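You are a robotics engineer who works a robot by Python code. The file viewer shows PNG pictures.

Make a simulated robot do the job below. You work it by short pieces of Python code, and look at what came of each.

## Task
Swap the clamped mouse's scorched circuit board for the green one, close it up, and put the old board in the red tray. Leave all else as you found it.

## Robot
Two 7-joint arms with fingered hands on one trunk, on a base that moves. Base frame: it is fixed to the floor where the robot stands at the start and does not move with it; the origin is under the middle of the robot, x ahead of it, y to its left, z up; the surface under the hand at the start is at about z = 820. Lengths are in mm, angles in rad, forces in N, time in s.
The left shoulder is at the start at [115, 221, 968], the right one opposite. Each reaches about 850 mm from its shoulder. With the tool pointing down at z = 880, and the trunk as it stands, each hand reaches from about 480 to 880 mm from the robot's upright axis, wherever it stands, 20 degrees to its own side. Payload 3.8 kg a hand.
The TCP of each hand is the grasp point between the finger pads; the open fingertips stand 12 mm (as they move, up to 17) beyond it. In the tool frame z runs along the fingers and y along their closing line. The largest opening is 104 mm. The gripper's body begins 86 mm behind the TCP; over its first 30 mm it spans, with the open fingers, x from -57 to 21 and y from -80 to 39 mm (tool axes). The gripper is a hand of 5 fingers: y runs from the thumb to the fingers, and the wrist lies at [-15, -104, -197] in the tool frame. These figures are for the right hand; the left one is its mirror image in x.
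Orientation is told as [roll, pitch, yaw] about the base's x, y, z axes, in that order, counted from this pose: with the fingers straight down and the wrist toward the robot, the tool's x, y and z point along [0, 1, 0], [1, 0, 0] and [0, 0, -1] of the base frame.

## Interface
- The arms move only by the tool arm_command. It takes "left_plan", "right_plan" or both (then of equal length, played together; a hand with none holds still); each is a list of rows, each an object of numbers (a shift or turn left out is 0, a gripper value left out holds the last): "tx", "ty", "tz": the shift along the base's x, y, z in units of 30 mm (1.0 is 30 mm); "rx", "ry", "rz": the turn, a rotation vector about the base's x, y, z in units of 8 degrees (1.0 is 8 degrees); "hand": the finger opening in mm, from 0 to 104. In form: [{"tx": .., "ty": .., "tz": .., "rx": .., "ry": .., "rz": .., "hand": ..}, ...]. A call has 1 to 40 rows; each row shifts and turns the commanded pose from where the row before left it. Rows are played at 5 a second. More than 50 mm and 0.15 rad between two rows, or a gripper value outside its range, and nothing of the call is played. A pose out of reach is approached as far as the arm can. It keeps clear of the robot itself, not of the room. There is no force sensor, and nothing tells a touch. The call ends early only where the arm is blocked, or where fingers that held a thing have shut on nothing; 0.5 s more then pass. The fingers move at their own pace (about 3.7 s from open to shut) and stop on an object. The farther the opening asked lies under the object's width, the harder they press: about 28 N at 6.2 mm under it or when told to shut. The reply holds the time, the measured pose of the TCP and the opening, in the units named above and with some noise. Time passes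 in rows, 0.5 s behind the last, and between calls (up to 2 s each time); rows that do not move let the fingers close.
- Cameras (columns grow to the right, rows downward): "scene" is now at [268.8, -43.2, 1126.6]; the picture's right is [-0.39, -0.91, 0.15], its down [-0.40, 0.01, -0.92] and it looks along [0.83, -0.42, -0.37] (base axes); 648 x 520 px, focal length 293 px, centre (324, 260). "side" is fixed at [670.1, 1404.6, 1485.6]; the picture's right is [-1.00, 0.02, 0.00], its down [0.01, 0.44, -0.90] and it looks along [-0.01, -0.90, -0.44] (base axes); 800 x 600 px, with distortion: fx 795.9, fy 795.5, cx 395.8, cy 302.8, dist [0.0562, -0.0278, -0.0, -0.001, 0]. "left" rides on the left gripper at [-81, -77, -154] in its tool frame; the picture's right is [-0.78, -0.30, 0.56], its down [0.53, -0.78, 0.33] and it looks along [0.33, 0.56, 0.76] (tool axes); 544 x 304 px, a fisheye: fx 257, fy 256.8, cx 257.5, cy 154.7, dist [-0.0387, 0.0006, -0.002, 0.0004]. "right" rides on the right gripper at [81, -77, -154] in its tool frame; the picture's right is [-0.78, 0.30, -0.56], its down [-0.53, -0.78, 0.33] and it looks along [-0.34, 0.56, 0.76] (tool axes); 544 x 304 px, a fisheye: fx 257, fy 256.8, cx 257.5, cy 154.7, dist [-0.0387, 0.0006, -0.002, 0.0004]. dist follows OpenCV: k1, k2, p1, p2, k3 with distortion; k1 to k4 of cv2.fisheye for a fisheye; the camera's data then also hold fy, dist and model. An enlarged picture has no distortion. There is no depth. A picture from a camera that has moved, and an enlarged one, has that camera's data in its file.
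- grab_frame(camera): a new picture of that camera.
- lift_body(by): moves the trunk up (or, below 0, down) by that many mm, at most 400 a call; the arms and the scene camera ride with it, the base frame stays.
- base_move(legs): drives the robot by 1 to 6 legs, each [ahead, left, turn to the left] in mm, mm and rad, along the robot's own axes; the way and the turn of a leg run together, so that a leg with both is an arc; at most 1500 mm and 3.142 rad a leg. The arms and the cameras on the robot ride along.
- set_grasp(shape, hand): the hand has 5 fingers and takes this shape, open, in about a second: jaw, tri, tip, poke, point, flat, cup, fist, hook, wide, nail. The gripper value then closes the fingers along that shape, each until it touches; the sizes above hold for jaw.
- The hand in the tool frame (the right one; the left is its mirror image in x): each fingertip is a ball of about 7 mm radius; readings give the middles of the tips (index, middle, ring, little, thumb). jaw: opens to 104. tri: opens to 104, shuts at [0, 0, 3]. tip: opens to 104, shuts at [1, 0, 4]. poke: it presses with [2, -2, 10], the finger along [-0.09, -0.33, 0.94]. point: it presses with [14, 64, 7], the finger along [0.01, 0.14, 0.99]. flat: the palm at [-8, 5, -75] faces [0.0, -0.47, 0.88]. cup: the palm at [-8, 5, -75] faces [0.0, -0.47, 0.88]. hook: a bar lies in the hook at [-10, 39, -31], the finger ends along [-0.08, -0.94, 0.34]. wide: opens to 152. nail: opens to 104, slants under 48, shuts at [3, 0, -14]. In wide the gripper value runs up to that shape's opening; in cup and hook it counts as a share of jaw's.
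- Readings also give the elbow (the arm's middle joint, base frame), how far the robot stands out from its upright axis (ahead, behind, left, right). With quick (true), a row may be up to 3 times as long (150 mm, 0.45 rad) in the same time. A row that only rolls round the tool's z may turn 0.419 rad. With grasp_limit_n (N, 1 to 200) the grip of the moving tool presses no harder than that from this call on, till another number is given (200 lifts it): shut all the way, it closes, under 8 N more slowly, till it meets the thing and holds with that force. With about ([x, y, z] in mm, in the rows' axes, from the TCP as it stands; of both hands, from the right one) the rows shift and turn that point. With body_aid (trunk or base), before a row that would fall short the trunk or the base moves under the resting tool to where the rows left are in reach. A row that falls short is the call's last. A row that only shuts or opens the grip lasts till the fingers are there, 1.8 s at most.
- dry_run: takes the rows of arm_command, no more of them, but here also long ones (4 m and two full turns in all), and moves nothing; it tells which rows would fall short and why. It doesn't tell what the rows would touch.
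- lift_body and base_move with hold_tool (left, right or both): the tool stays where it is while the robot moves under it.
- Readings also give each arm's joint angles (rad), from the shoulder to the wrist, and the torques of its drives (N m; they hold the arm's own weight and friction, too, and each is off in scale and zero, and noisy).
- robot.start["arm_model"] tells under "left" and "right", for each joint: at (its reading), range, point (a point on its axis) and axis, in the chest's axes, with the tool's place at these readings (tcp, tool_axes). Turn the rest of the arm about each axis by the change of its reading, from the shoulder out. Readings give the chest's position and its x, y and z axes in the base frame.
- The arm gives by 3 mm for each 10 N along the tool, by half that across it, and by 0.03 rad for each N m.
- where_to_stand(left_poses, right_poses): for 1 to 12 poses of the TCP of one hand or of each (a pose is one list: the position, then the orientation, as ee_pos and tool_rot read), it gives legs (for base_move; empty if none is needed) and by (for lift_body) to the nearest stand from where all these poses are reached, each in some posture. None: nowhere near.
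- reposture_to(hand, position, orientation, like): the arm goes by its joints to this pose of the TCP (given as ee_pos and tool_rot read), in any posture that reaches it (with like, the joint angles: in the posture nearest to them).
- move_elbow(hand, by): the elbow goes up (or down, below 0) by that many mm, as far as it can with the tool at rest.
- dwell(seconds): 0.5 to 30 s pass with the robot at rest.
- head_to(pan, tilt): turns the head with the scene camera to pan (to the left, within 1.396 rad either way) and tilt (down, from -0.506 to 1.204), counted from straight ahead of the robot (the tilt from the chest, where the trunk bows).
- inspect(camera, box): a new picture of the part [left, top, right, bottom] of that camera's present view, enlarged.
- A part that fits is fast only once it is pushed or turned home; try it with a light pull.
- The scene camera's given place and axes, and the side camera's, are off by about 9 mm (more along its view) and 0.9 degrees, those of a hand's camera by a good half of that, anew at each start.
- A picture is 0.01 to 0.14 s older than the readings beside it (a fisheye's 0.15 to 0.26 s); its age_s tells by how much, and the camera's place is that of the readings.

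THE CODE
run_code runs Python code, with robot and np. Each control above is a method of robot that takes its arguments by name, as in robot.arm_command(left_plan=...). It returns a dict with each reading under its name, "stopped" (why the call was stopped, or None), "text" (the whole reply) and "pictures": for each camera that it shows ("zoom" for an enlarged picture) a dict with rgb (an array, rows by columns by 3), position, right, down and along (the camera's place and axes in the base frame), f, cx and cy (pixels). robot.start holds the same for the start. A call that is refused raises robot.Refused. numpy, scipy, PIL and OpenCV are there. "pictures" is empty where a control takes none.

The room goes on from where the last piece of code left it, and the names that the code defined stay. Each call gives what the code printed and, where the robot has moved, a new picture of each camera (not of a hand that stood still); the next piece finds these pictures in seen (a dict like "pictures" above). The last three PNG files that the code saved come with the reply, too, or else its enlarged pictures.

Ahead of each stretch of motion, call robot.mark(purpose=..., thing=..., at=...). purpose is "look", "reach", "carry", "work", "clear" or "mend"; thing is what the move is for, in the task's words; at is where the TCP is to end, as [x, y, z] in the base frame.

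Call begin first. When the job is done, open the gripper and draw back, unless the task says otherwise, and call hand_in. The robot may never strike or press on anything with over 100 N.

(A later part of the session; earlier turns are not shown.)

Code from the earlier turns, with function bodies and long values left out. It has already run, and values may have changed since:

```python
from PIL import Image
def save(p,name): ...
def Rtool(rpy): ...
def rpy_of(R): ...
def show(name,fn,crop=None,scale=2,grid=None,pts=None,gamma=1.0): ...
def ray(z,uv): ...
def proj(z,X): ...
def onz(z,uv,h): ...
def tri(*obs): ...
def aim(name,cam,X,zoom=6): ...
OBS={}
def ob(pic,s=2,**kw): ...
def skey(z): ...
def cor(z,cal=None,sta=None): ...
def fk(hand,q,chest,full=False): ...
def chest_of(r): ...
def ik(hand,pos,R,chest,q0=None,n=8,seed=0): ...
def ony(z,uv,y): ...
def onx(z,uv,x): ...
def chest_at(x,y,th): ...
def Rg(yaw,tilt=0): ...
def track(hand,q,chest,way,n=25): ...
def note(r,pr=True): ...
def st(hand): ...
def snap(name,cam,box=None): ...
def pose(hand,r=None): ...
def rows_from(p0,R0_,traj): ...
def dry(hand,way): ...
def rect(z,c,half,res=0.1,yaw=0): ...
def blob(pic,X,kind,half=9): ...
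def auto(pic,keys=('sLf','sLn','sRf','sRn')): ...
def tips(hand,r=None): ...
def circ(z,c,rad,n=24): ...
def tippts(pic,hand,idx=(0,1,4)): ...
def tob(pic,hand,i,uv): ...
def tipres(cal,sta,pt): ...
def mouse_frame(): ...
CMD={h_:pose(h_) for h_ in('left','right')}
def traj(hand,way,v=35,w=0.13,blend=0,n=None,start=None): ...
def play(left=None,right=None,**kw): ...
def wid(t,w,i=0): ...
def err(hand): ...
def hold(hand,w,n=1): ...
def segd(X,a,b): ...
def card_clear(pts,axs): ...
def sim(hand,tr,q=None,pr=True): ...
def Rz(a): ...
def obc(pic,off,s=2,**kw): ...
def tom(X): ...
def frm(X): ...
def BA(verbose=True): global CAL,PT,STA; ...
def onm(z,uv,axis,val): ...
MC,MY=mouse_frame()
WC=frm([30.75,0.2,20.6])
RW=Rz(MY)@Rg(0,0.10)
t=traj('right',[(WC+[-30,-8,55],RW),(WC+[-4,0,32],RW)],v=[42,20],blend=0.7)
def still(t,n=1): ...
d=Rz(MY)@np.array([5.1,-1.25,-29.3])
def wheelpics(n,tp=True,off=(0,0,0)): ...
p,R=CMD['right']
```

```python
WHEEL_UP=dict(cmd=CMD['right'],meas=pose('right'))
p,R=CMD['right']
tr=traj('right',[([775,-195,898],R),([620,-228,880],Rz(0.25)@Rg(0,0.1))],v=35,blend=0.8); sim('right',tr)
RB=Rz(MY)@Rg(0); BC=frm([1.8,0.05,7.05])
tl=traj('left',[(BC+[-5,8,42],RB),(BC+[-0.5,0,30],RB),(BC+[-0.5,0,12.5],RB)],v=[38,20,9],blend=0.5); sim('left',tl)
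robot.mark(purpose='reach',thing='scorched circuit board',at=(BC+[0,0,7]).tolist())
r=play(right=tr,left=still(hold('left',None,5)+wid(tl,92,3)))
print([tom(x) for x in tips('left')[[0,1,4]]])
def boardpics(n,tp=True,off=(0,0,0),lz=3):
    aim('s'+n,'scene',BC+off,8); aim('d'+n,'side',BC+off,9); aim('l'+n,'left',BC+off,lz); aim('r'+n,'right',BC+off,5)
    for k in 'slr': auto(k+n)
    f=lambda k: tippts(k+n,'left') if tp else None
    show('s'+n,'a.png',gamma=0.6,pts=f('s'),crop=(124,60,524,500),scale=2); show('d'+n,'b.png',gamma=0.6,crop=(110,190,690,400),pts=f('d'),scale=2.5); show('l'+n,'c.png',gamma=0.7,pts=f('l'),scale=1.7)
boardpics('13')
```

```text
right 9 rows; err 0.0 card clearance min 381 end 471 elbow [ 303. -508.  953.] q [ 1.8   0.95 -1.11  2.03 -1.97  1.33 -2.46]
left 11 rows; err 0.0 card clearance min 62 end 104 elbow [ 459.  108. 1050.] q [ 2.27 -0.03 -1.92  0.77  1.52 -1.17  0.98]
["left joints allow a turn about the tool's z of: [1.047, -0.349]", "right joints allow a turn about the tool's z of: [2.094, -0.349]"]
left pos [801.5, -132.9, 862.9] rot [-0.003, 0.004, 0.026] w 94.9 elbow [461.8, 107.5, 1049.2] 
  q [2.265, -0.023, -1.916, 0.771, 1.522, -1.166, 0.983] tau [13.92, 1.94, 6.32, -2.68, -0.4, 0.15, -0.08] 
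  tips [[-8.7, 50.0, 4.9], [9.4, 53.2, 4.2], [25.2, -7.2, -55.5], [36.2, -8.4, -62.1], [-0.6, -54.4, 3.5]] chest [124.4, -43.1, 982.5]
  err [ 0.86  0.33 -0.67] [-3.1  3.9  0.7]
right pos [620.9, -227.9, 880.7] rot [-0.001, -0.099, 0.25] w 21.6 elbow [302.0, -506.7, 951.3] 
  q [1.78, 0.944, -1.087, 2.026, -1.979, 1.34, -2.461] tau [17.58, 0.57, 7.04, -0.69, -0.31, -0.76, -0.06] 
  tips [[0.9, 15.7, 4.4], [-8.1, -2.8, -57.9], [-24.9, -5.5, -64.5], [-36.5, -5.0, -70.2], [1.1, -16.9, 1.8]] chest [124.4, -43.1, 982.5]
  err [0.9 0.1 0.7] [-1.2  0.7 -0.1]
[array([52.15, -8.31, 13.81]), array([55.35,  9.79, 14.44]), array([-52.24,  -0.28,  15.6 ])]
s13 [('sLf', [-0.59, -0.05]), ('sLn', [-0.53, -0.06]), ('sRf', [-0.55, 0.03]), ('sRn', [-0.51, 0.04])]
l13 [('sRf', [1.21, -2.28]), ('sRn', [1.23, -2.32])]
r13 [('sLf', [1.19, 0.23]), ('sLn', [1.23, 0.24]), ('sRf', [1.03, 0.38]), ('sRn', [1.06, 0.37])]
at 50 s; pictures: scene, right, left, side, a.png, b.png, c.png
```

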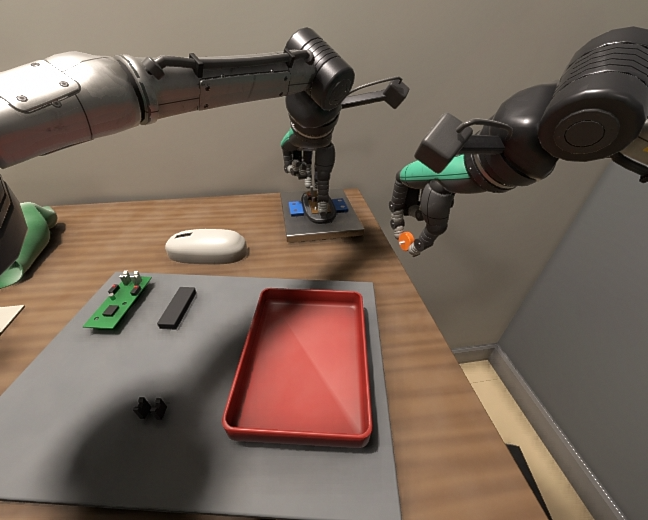

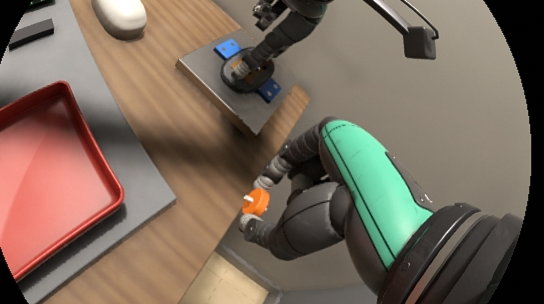

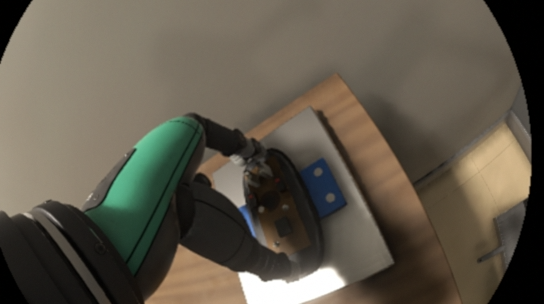

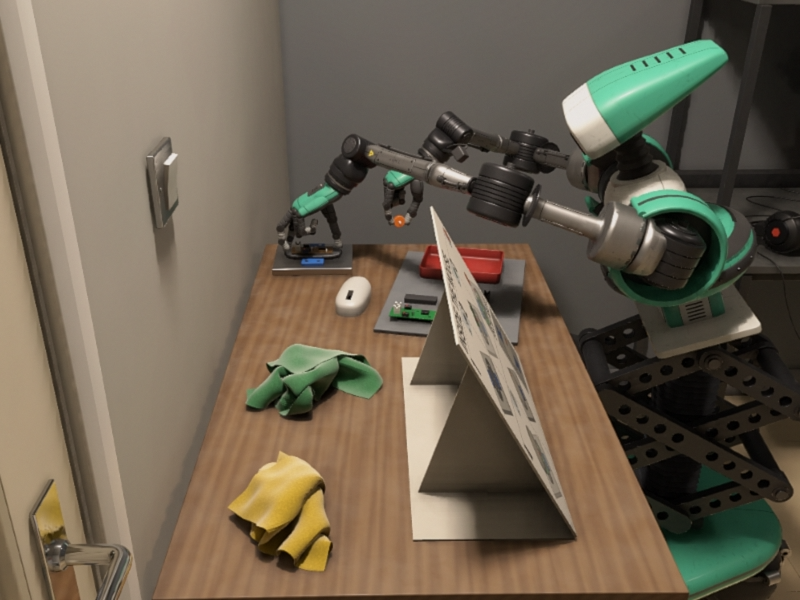

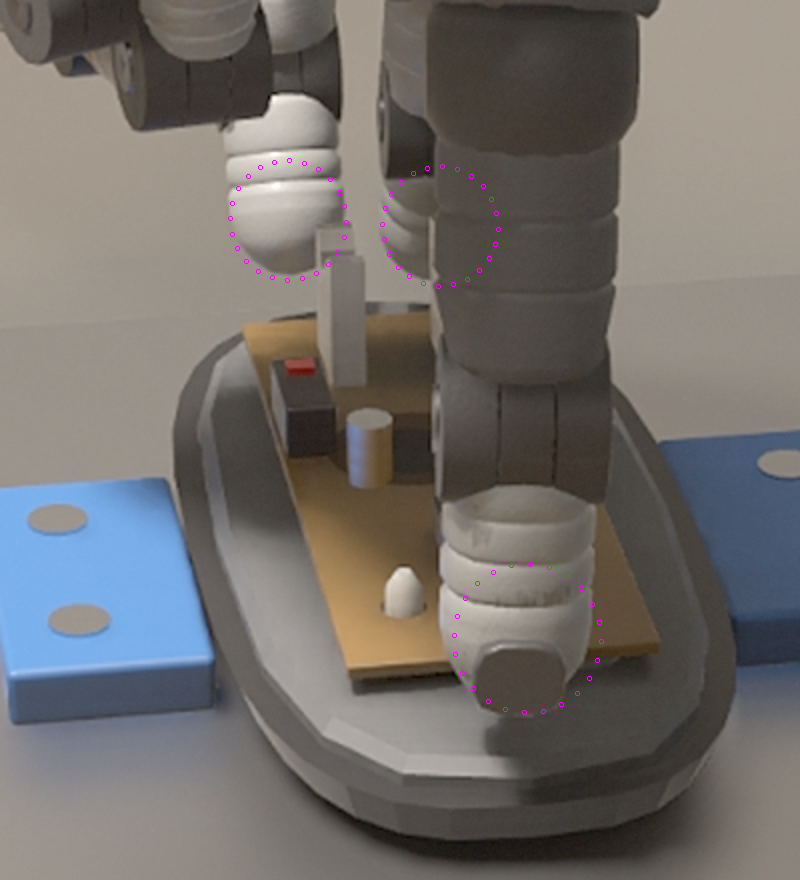

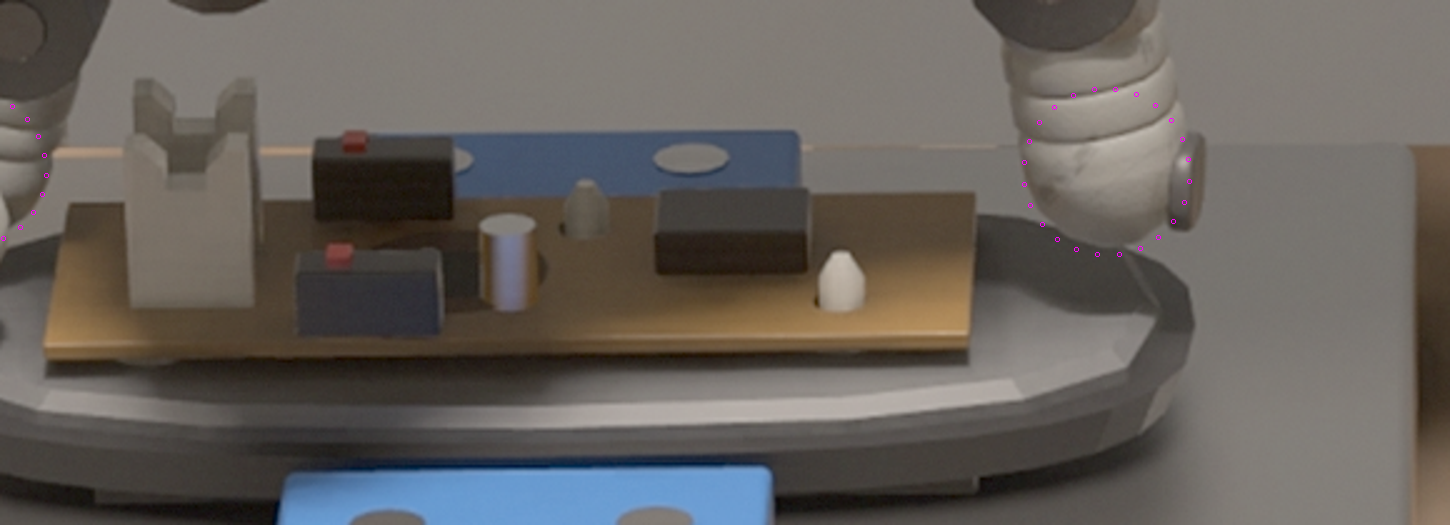

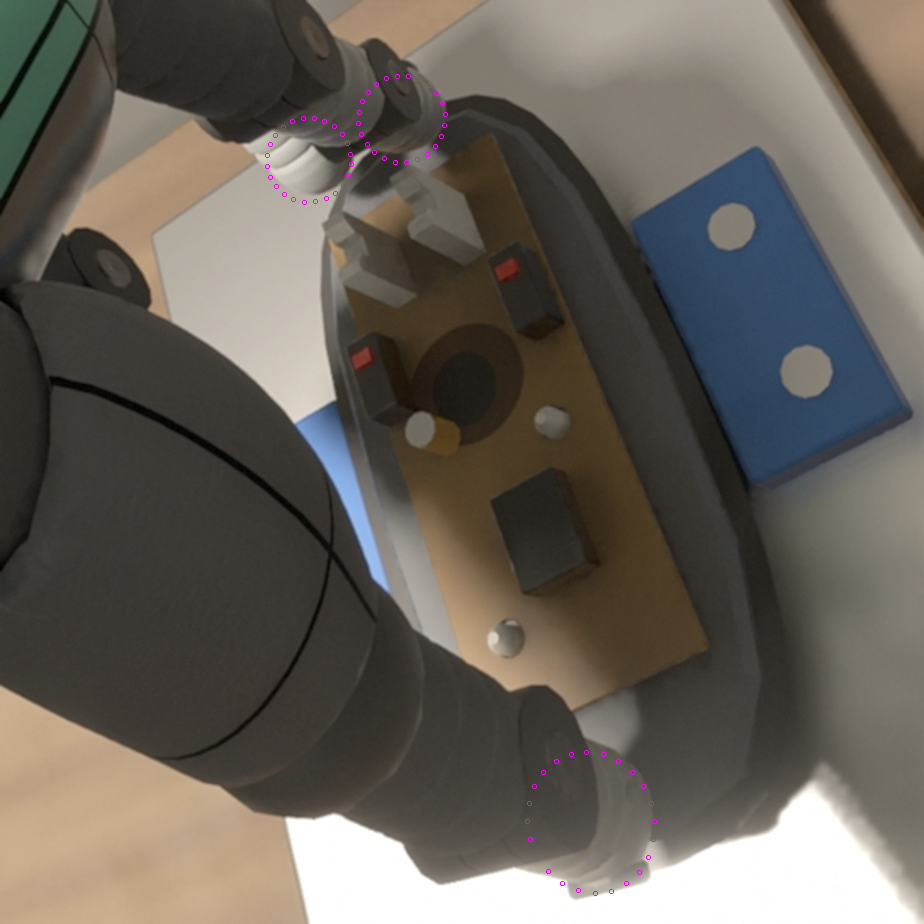

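```python
p,R=CMD['left']; R2=Rz(MY)@Rg(0,0.008)
t=traj('left',[(p+[0.3,-1,-6.3],R2)],v=3.5)
r=play(left=t+[[t[-1][0],R2,None],[t[-1][0],R2,72],[t[-1][0],R2,None]],grasp_limit_n=20)
print([tom(x) for x in tips('left')[[0,1,4]]])
def boardpics(n,tp=True,off=(0,0,0),lz=3):
    aim('s'+n,'scene',BC+off,8); aim('d'+n,'side',BC+off,9); aim('l'+n,'left',BC+off,lz); aim('r'+n,'right',BC+off,5)
    for k in 'slr': auto(k+n)
    f=lambda k: tippts(k+n,'left') if tp else None
    show('r'+n,'a.png',gamma=0.6,pts=f('r'),scale=1.5); show('d'+n,'b.png',gamma=0.6,crop=(50,170,720,400),pts=f('d'),scale=2.2); show('l'+n,'c.png',gamma=0.7,pts=f('l'),scale=1.7)
boardpics('14',False)
```

```text
["left joints allow a turn about the tool's z of: [1.047, -0.349]"]
left pos [802.2, -133.7, 859.1] rot [0.003, -0.009, 0.024] w 87.9 elbow [460.6, 106.9, 1049.4] 
  q [2.264, -0.023, -1.925, 0.787, 1.504, -1.157, 1.002] tau [11.32, 1.83, 5.31, -1.54, -0.15, -0.06, -0.09] 
  tips [[-7.9, 46.7, 5.6], [8.8, 46.9, 3.8], [25.4, -5.9, -59.7], [36.7, -6.5, -66.5], [0.2, -45.3, 4.9]] chest [124.0, -43.1, 982.5]
  err [1.26 0.53 1.83] [ 3.  -0.9 -1.3]
[array([49.59, -8.4 ,  9.88]), array([49.79,  8.3 , 11.73]), array([-42.41,  -0.17,   9.78])]
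s14 [('sLf', [-0.66, 0.0]), ('sLn', [-0.58, 0.01]), ('sRf', [-0.56, 0.13]), ('sRn', [-0.53, 0.13])]
l14 [('sRf', [0.62, -1.36]), ('sRn', [0.79, -1.4])]
r14 [('sLf', [1.42, 0.23]), ('sLn', [1.47, 0.25]), ('sRf', [1.25, 0.43]), ('sRn', [1.31, 0.43])]
at 52 s; pictures: scene, left, side, a.png, b.png, c.png
```

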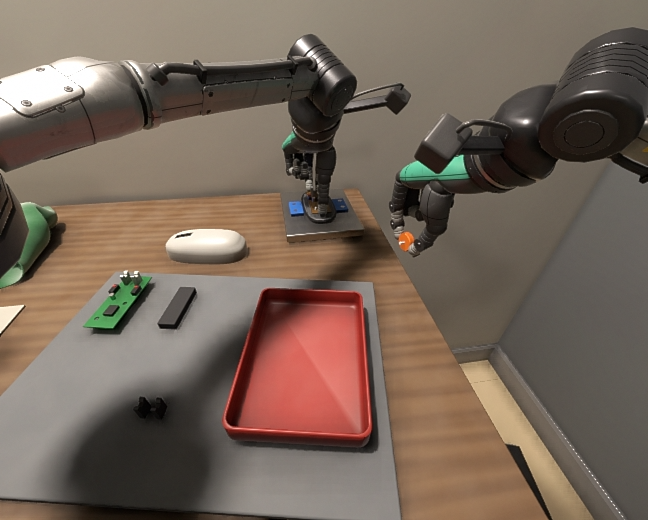

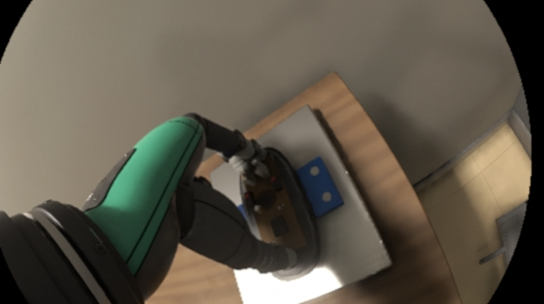

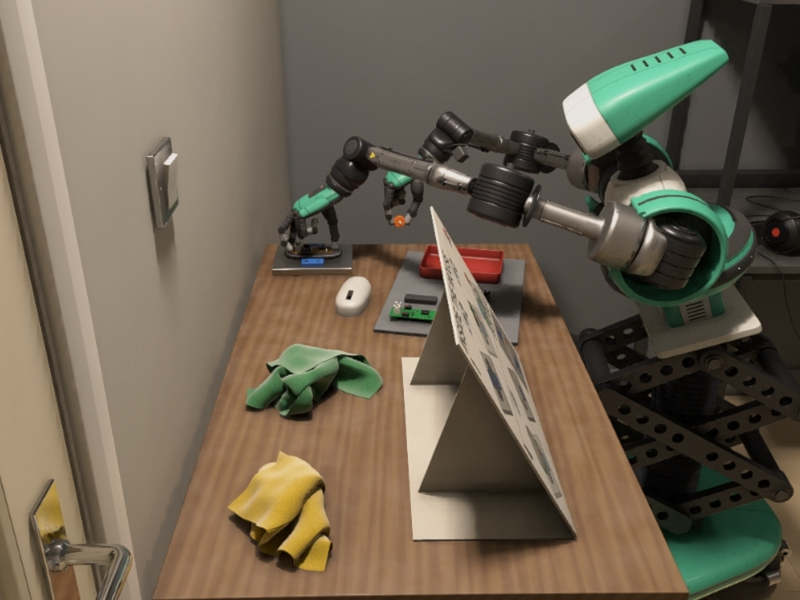

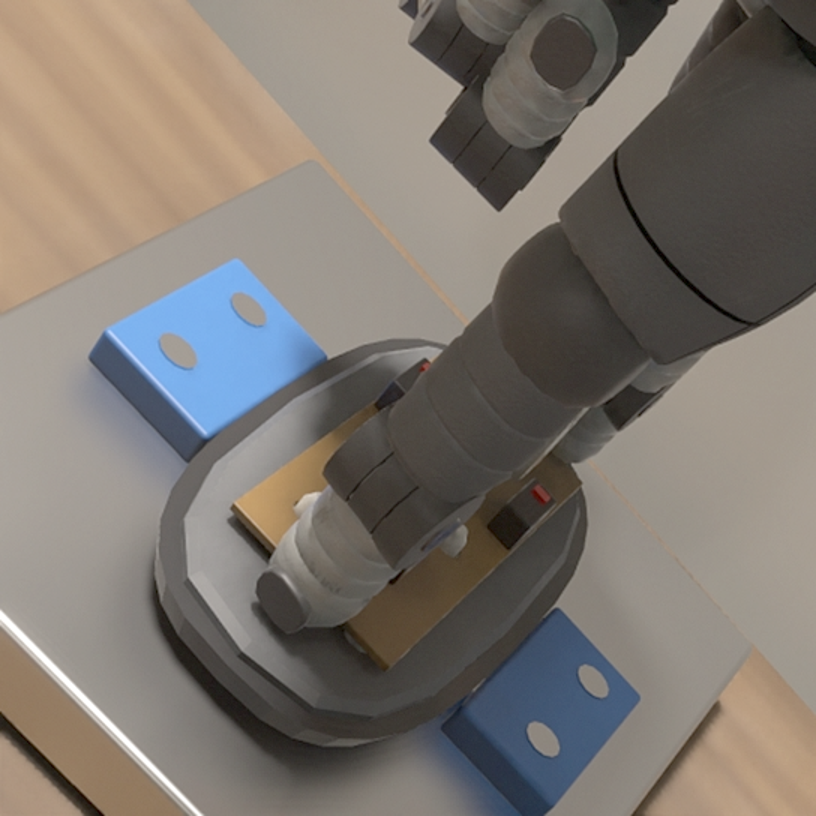

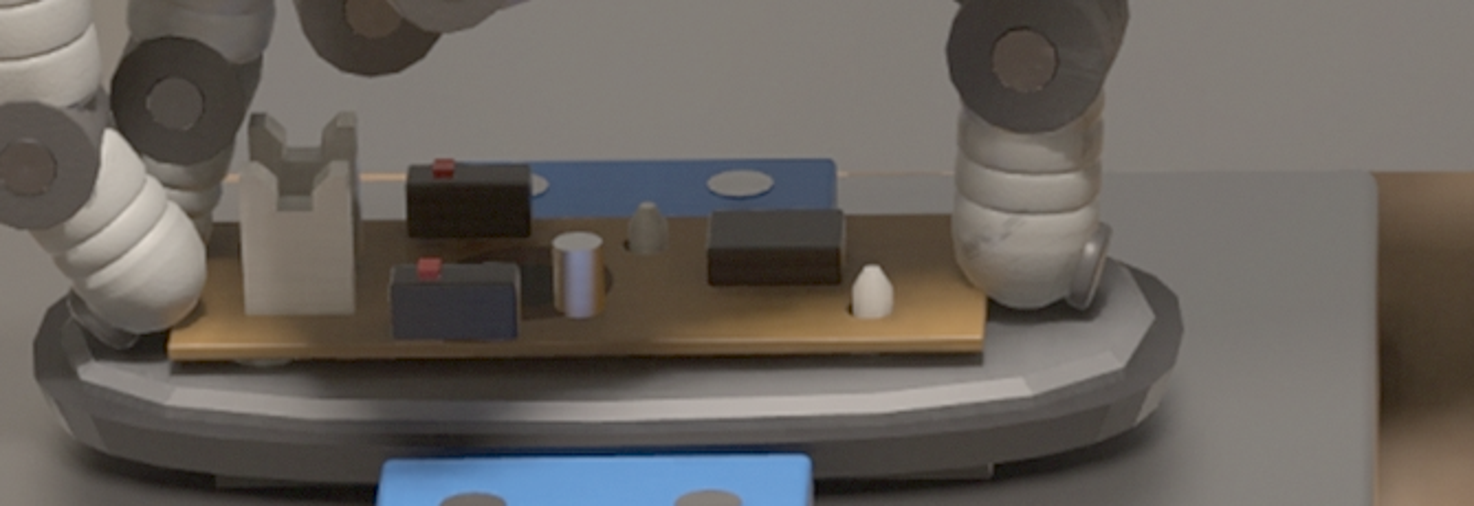

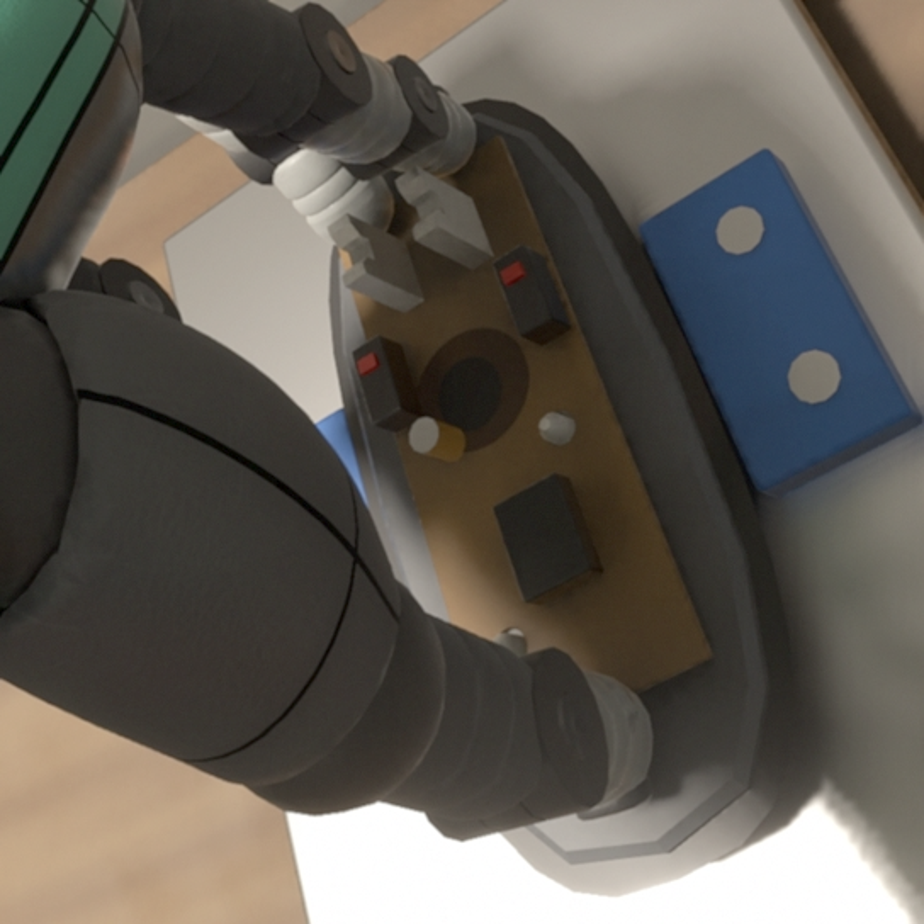

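```python
OLD_GRIP=dict(cmd=CMD['left'],meas=pose('left'))
p,R=CMD['left']
robot.mark(purpose='work',thing='scorched circuit board',at=(p+[0,0,13]).tolist())
r=play(left=still(traj('left',[(p+[0,0,13],R)],v=2.5)))
boardpics('15',False,off=np.array([0,0,4.]))
```

```text
STOPPED stopped in row 8 (left hand): the held thing left the tool; the commanded pose is now the measured one
["left joints allow a turn about the tool's z of: [1.047, -0.349]", 'stopped in row 8 (left hand): the held thing left the tool; the commanded pose is now the measured one']
left pos [801.9, -133.3, 870.3] rot [0.003, -0.008, 0.024] w 75.3 elbow [459.3, 107.5, 1051.2] 
  q [2.272, -0.03, -1.908, 0.764, 1.51, -1.176, 0.979] tau [13.79, 2.37, 6.01, -2.72, -0.45, 0.15, -0.02] 
  tips [[-9.2, 47.5, 5.1], [8.7, 42.3, 3.4], [24.5, -7.8, -56.3], [36.5, -8.1, -62.4], [0.1, -41.1, 2.8]] chest [124.3, -43.2, 982.6]
  err [0. 0. 0.] [0. 0. 0.]
s15 [('sLf', [-0.37, -0.01]), ('sLn', [-0.33, -0.03]), ('sRf', [-0.29, 0.01]), ('sRn', [-0.25, -0.0])]
l15 [('sRf', [0.54, -0.92]), ('sRn', [0.32, -0.93])]
r15 [('sLf', [1.83, 0.53]), ('sLn', [1.8, 0.54]), ('sRf', [1.71, 0.48]), ('sRn', [1.66, 0.48])]
at 55 s; pictures: scene, left, side, a.png, b.png, c.png
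```

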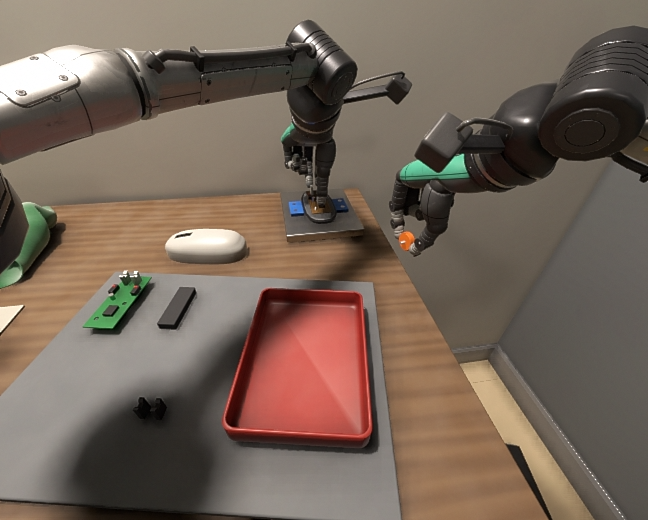

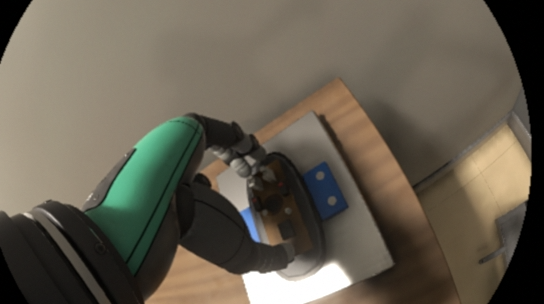

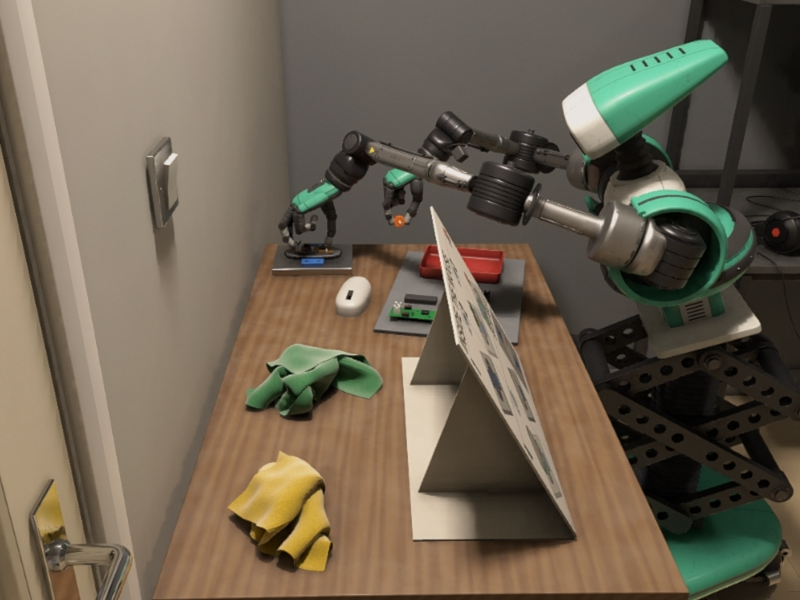

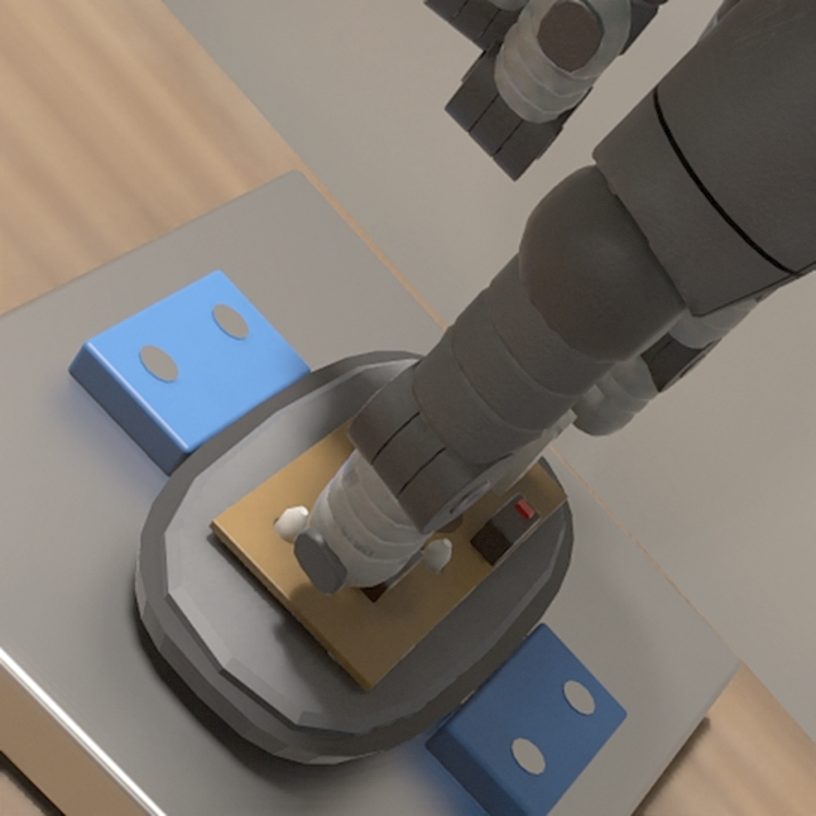

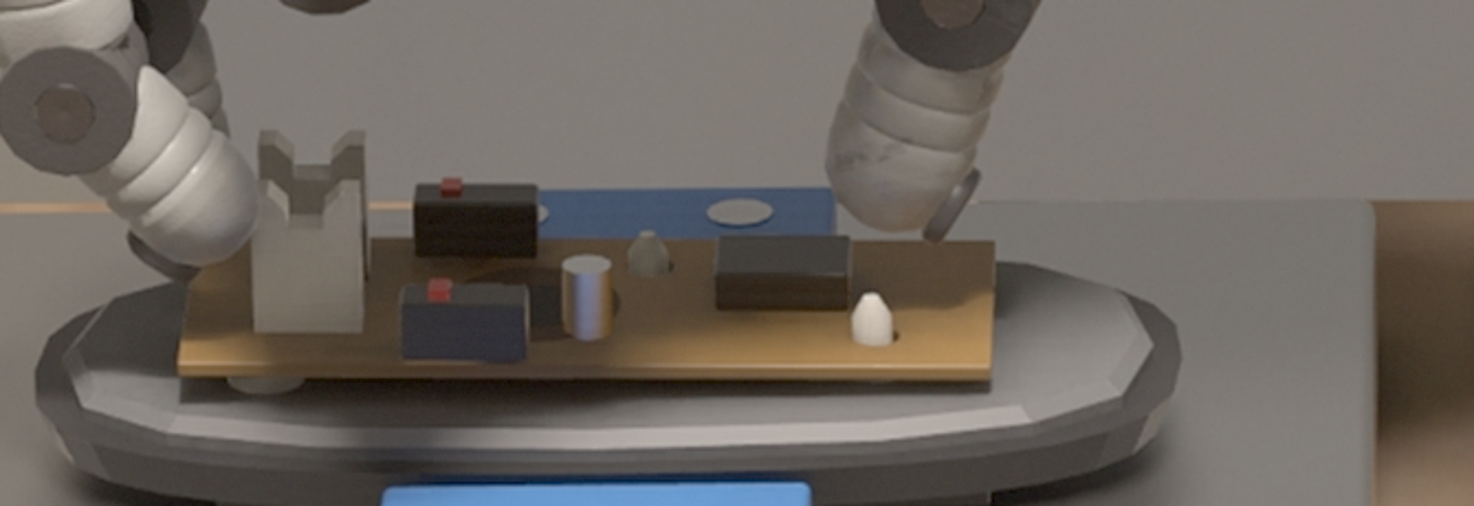

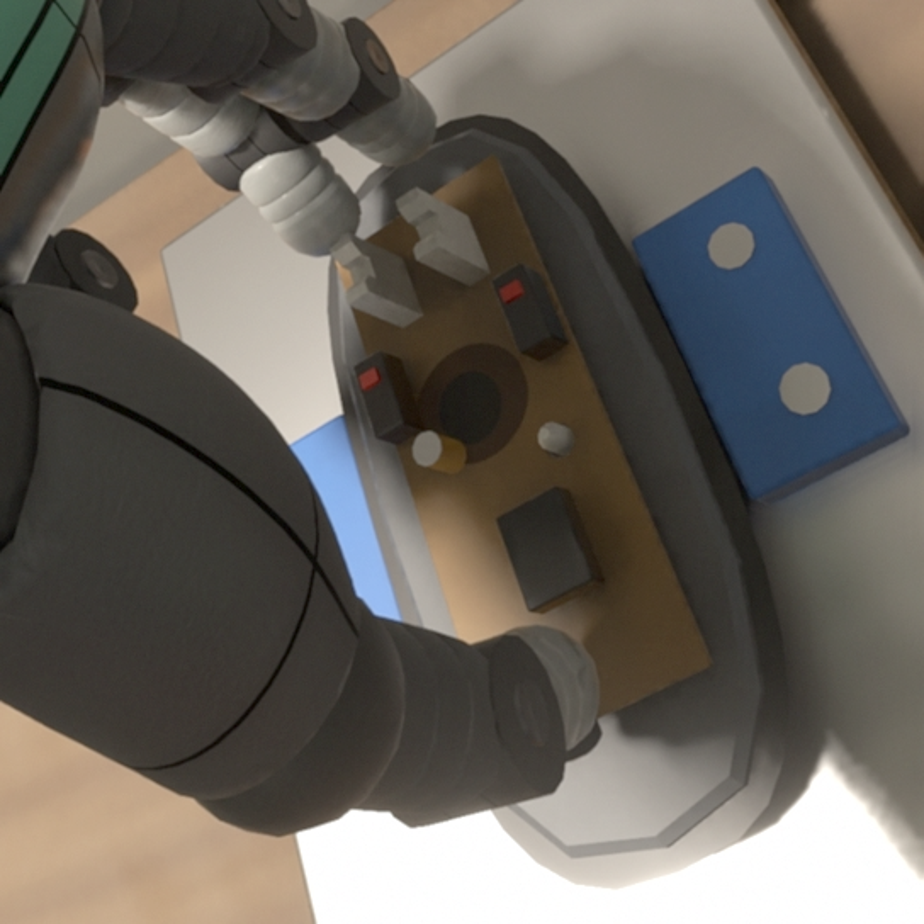

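```python
FK=frm([30.7,0,18.3]); RF=Rz(MY)@Rg(0,0.10)
g=FK+Rz(MY)@np.array([-1.0,0,3.6])
dry('left',[(g+[0,0,20],RF),(g,RF)])
p,R=CMD['left']
t=traj('left',[(g+[0,0,6],RF)],n=6); wid(t,22,1); t=still(t,3)
t+=traj('left',[(g,RF)],v=4,start=t[-1][:2]); sim('left',t)
robot.mark(purpose='mend',thing='scorched circuit board',at=g.tolist())
r=play(left=still(t,1)); print([tom(x) for x in tips('left')[[0,1,4]]])
def boardpics(n,tp=True,off=(0,0,0),lz=3,first='s'):
    aim('s'+n,'scene',BC+off,8); aim('d'+n,'side',BC+off+[8,0,0],9); aim('l'+n,'left',BC+off,lz); aim('r'+n,'right',BC+off,5)
    for k in 'slr': auto(k+n)
    f=lambda k: tippts(k+n,'left') if tp else None
    if first=='s': show('s'+n,'a.png',gamma=0.6,pts=f('s'),crop=(144,60,504,460),scale=2)
    else: show('r'+n,'a.png',gamma=0.6,pts=f('r'),scale=1.5)
    show('d'+n,'b.png',gamma=0.6,crop=(60,170,720,400),pts=f('d'),scale=2); show('l'+n,'c.png',gamma=0.7,pts=f('l'),scale=1.5)
boardpics('16',True,off=np.array([0,0,4.]))
```

```text
every row is in reach
left fingertips at the last pose, as now bent (base frame): [[872.0, -141.0, 865.0], [870.0, -123.0, 866.0], [816.0, -108.0, 921.0], [814.0, -97.0, 927.0], [790.0, -134.0, 858.0]]
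left 12 rows; err 0.0 card clearance min 107 end 111 elbow [ 459.   98. 1042.] q [ 2.24 -0.06 -1.94  0.7   1.45 -1.09  0.99]
["left joints allow a turn about the tool's z of: [0.873, -0.175]"]
left pos [830.8, -131.1, 865.4] rot [-0.004, -0.095, 0.023] w 21.1 elbow [467.8, 102.9, 1018.6] 
  q [2.128, -0.03, -1.641, 0.7, 1.159, -1.187, 0.958] tau [14.55, 1.93, 6.01, -0.01, -0.36, 0.21, -0.05] 
  tips [[-7.9, 18.7, 4.0], [8.8, 17.9, 3.8], [24.1, -7.2, -54.3], [36.5, -8.1, -62.4], [-0.1, -19.9, 3.3]] chest [124.6, -43.1, 982.5]
  err [ 1.77  1.47 -0.52] [-4.1  4.9 -2.7]
[array([50.48, -6.54, 19.21]), array([49.71, 10.17, 19.26]), array([12.01,  1.36, 16.21])]
s16 [('sLf', [-0.17, -0.02]), ('sLn', [-0.15, 0.0]), ('sRf', [-0.09, 0.01]), ('sRn', [-0.08, 0.0])]
l16 [('sLn', [0.15, -1.38]), ('sRf', [0.18, -1.2]), ('sRn', [0.2, -1.16])]
r16 [('sLf', [2.62, 0.45]), ('sLn', [2.55, 0.45]), ('sRf', [2.42, 0.27]), ('sRn', [2.36, 0.28])]
at 58 s; pictures: scene, left, side, a.png, b.png, c.png
```

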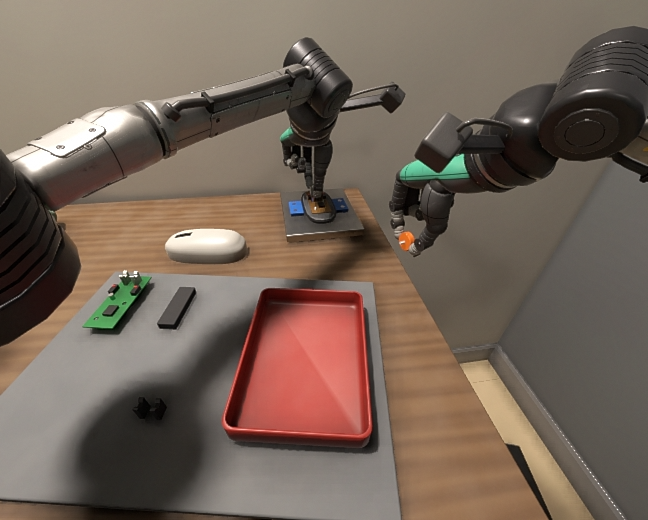

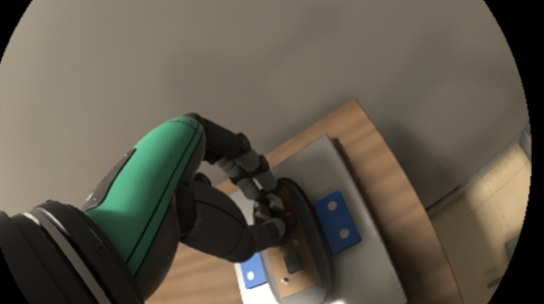

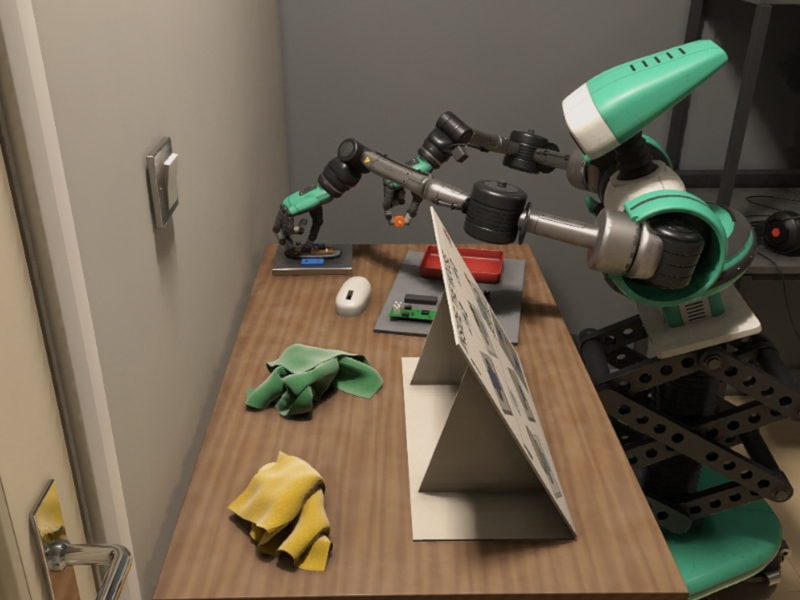

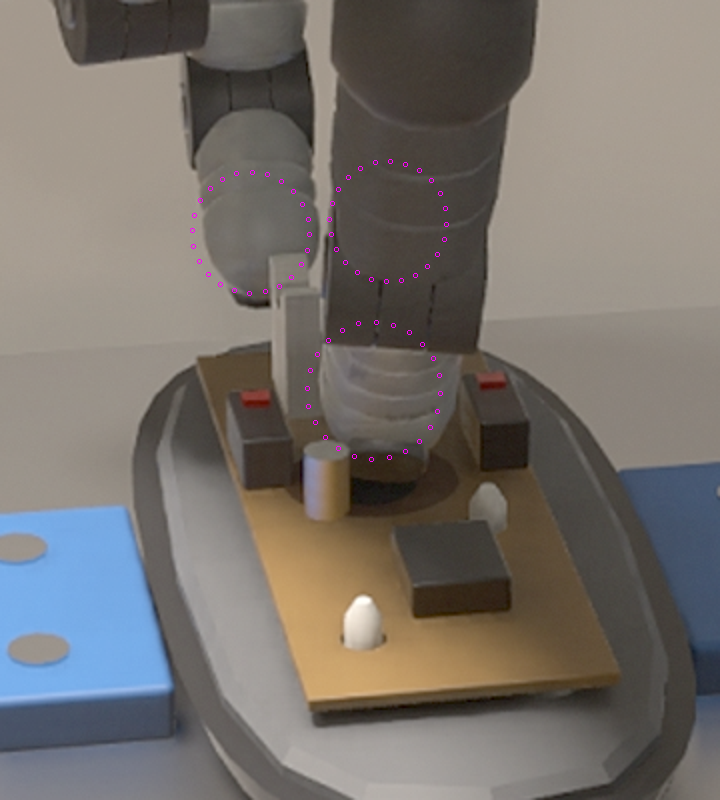

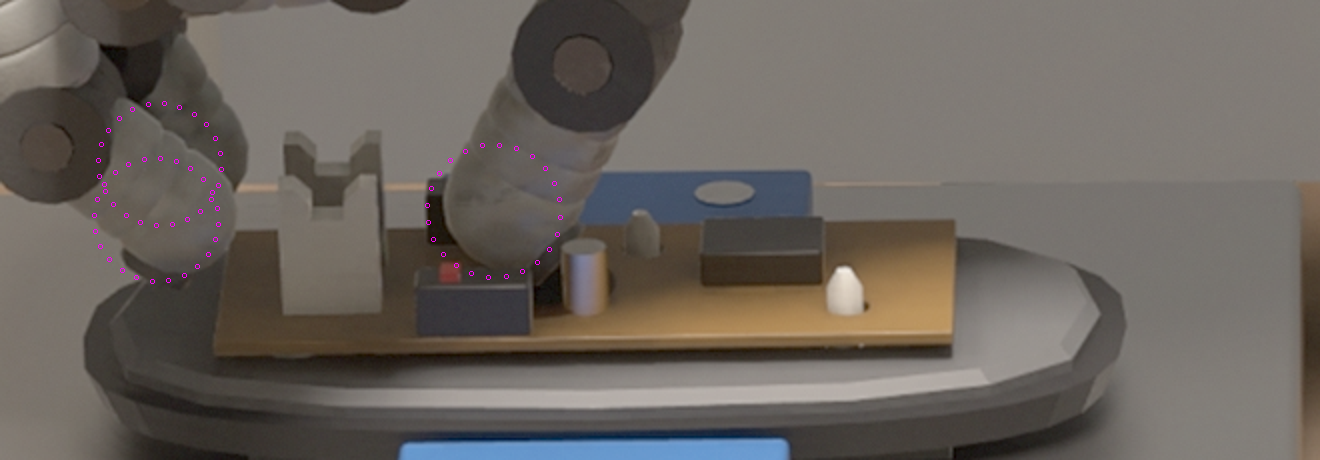

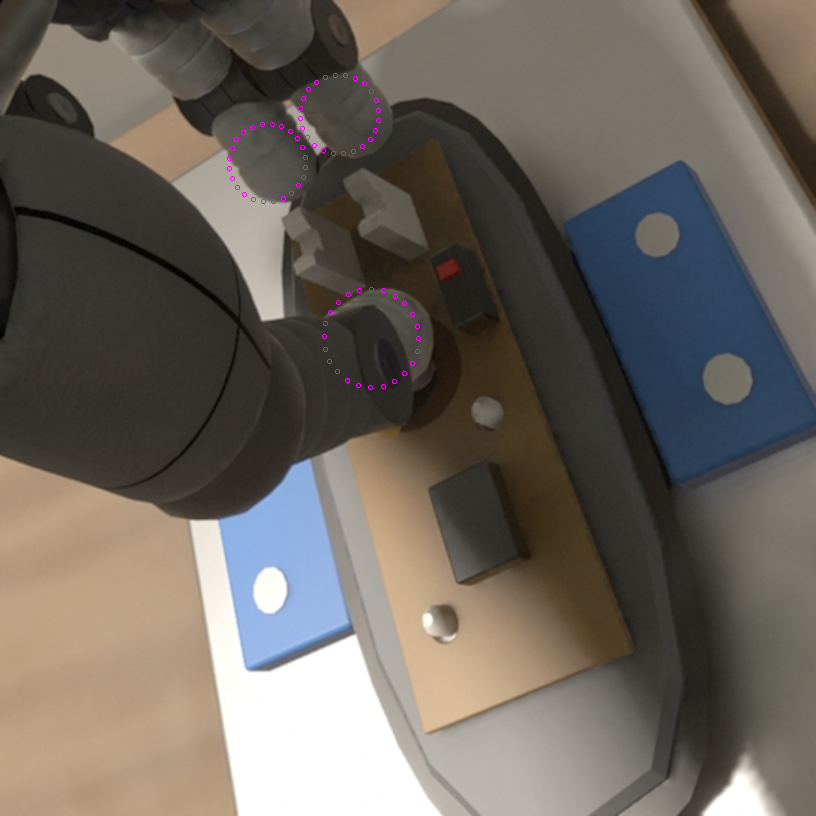

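```python
p,R=CMD['left']; g=p+[1.8,-0.5,0.6]
r=play(left=[[g,R,None],[g,R,0],[g,R,None]],grasp_limit_n=20)
OLD_GRIP=dict(cmd=CMD['left'],meas=pose('left'))
boardpics('17',False,off=np.array([0,0,4.]))
Image.open('b.png').save('b17.jpg')
p,R=CMD['left']
robot.mark(purpose='work',thing='scorched circuit board',at=(p+[0,0,16]).tolist())
r=play(left=still(traj('left',[(p+[0,0,16],R)],v=3)))
boardpics('18',False,off=np.array([0,0,12.]))
a=Image.open('b17.jpg'); b=Image.open('b.png'); c=Image.new('RGB',(a.width,a.height*2)); c.paste(a,(0,0)); c.paste(b,(0,a.height)); c.save('b.png')
```

```text
["left joints allow a turn about the tool's z of: [0.873, -0.175]"]
left pos [830.4, -134.0, 866.9] rot [-0.004, -0.097, 0.021] w 3.1 elbow [465.5, 103.3, 1016.9] 
  q [2.126, -0.042, -1.641, 0.679, 1.161, -1.182, 0.946] tau [13.91, 1.6, 6.15, 0.35, -0.41, 0.24, 0.06] 
  tips [[-9.6, 10.8, 3.9], [8.3, 8.6, 4.3], [24.2, -7.7, -62.1], [35.6, -8.2, -67.7], [1.2, -7.7, 2.9]] chest [124.4, -43.0, 982.6]
  err [-0.43 -0.93  0.38] [-4.   2.9 -4.7]
s17 [('sLf', [-0.4, -0.06]), ('sLn', [-0.36, -0.06]), ('sRf', [-0.3, -0.03]), ('sRn', [-0.29, -0.05])]
l17 [('sLn', [-1.01, -2.22]), ('sRf', [-0.97, -1.95]), ('sRn', [-0.9, -1.94])]
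r17 [('sLf', [2.0, 0.73]), ('sLn', [1.92, 0.72]), ('sRf', [1.87, 0.63]), ('sRn', [1.8, 0.59])]
["left joints allow a turn about the tool's z of: [0.873, -0.175]"]
left pos [830.5, -132.5, 883.3] rot [-0.004, -0.097, 0.023] w 2.8 elbow [463.7, 95.5, 1022.6] 
  q [2.147, -0.059, -1.618, 0.639, 1.169, -1.201, 0.911] tau [14.67, 1.33, 5.71, -0.18, -0.45, 0.28, 0.06] 
  tips [[-9.6, 10.8, 3.9], [8.5, 8.9, 3.9], [24.4, -3.8, -65.8], [37.6, -5.3, -70.0], [1.2, -7.7, 2.9]] chest [124.3, -43.2, 982.6]
  err [-0.33  0.57  0.78] [-4.1  2.9 -2.7]
s18 [('sLf', [-0.27, -0.09]), ('sLn', [-0.26, -0.09]), ('sRf', [-0.23, -0.1]), ('sRn', [-0.19, -0.08])]
l18 [('sLf', [0.34, -0.92]), ('sLn', [0.28, -0.89]), ('sRf', [0.37, -0.96]), ('sRn', [0.33, -0.92])]
r18 [('sLf', [2.0, 0.43]), ('sLn', [1.95, 0.41]), ('sRf', [1.83, 0.34]), ('sRn', [1.81, 0.36])]
at 61 s; pictures: scene, left, side, a.png, c.png, b.png
```

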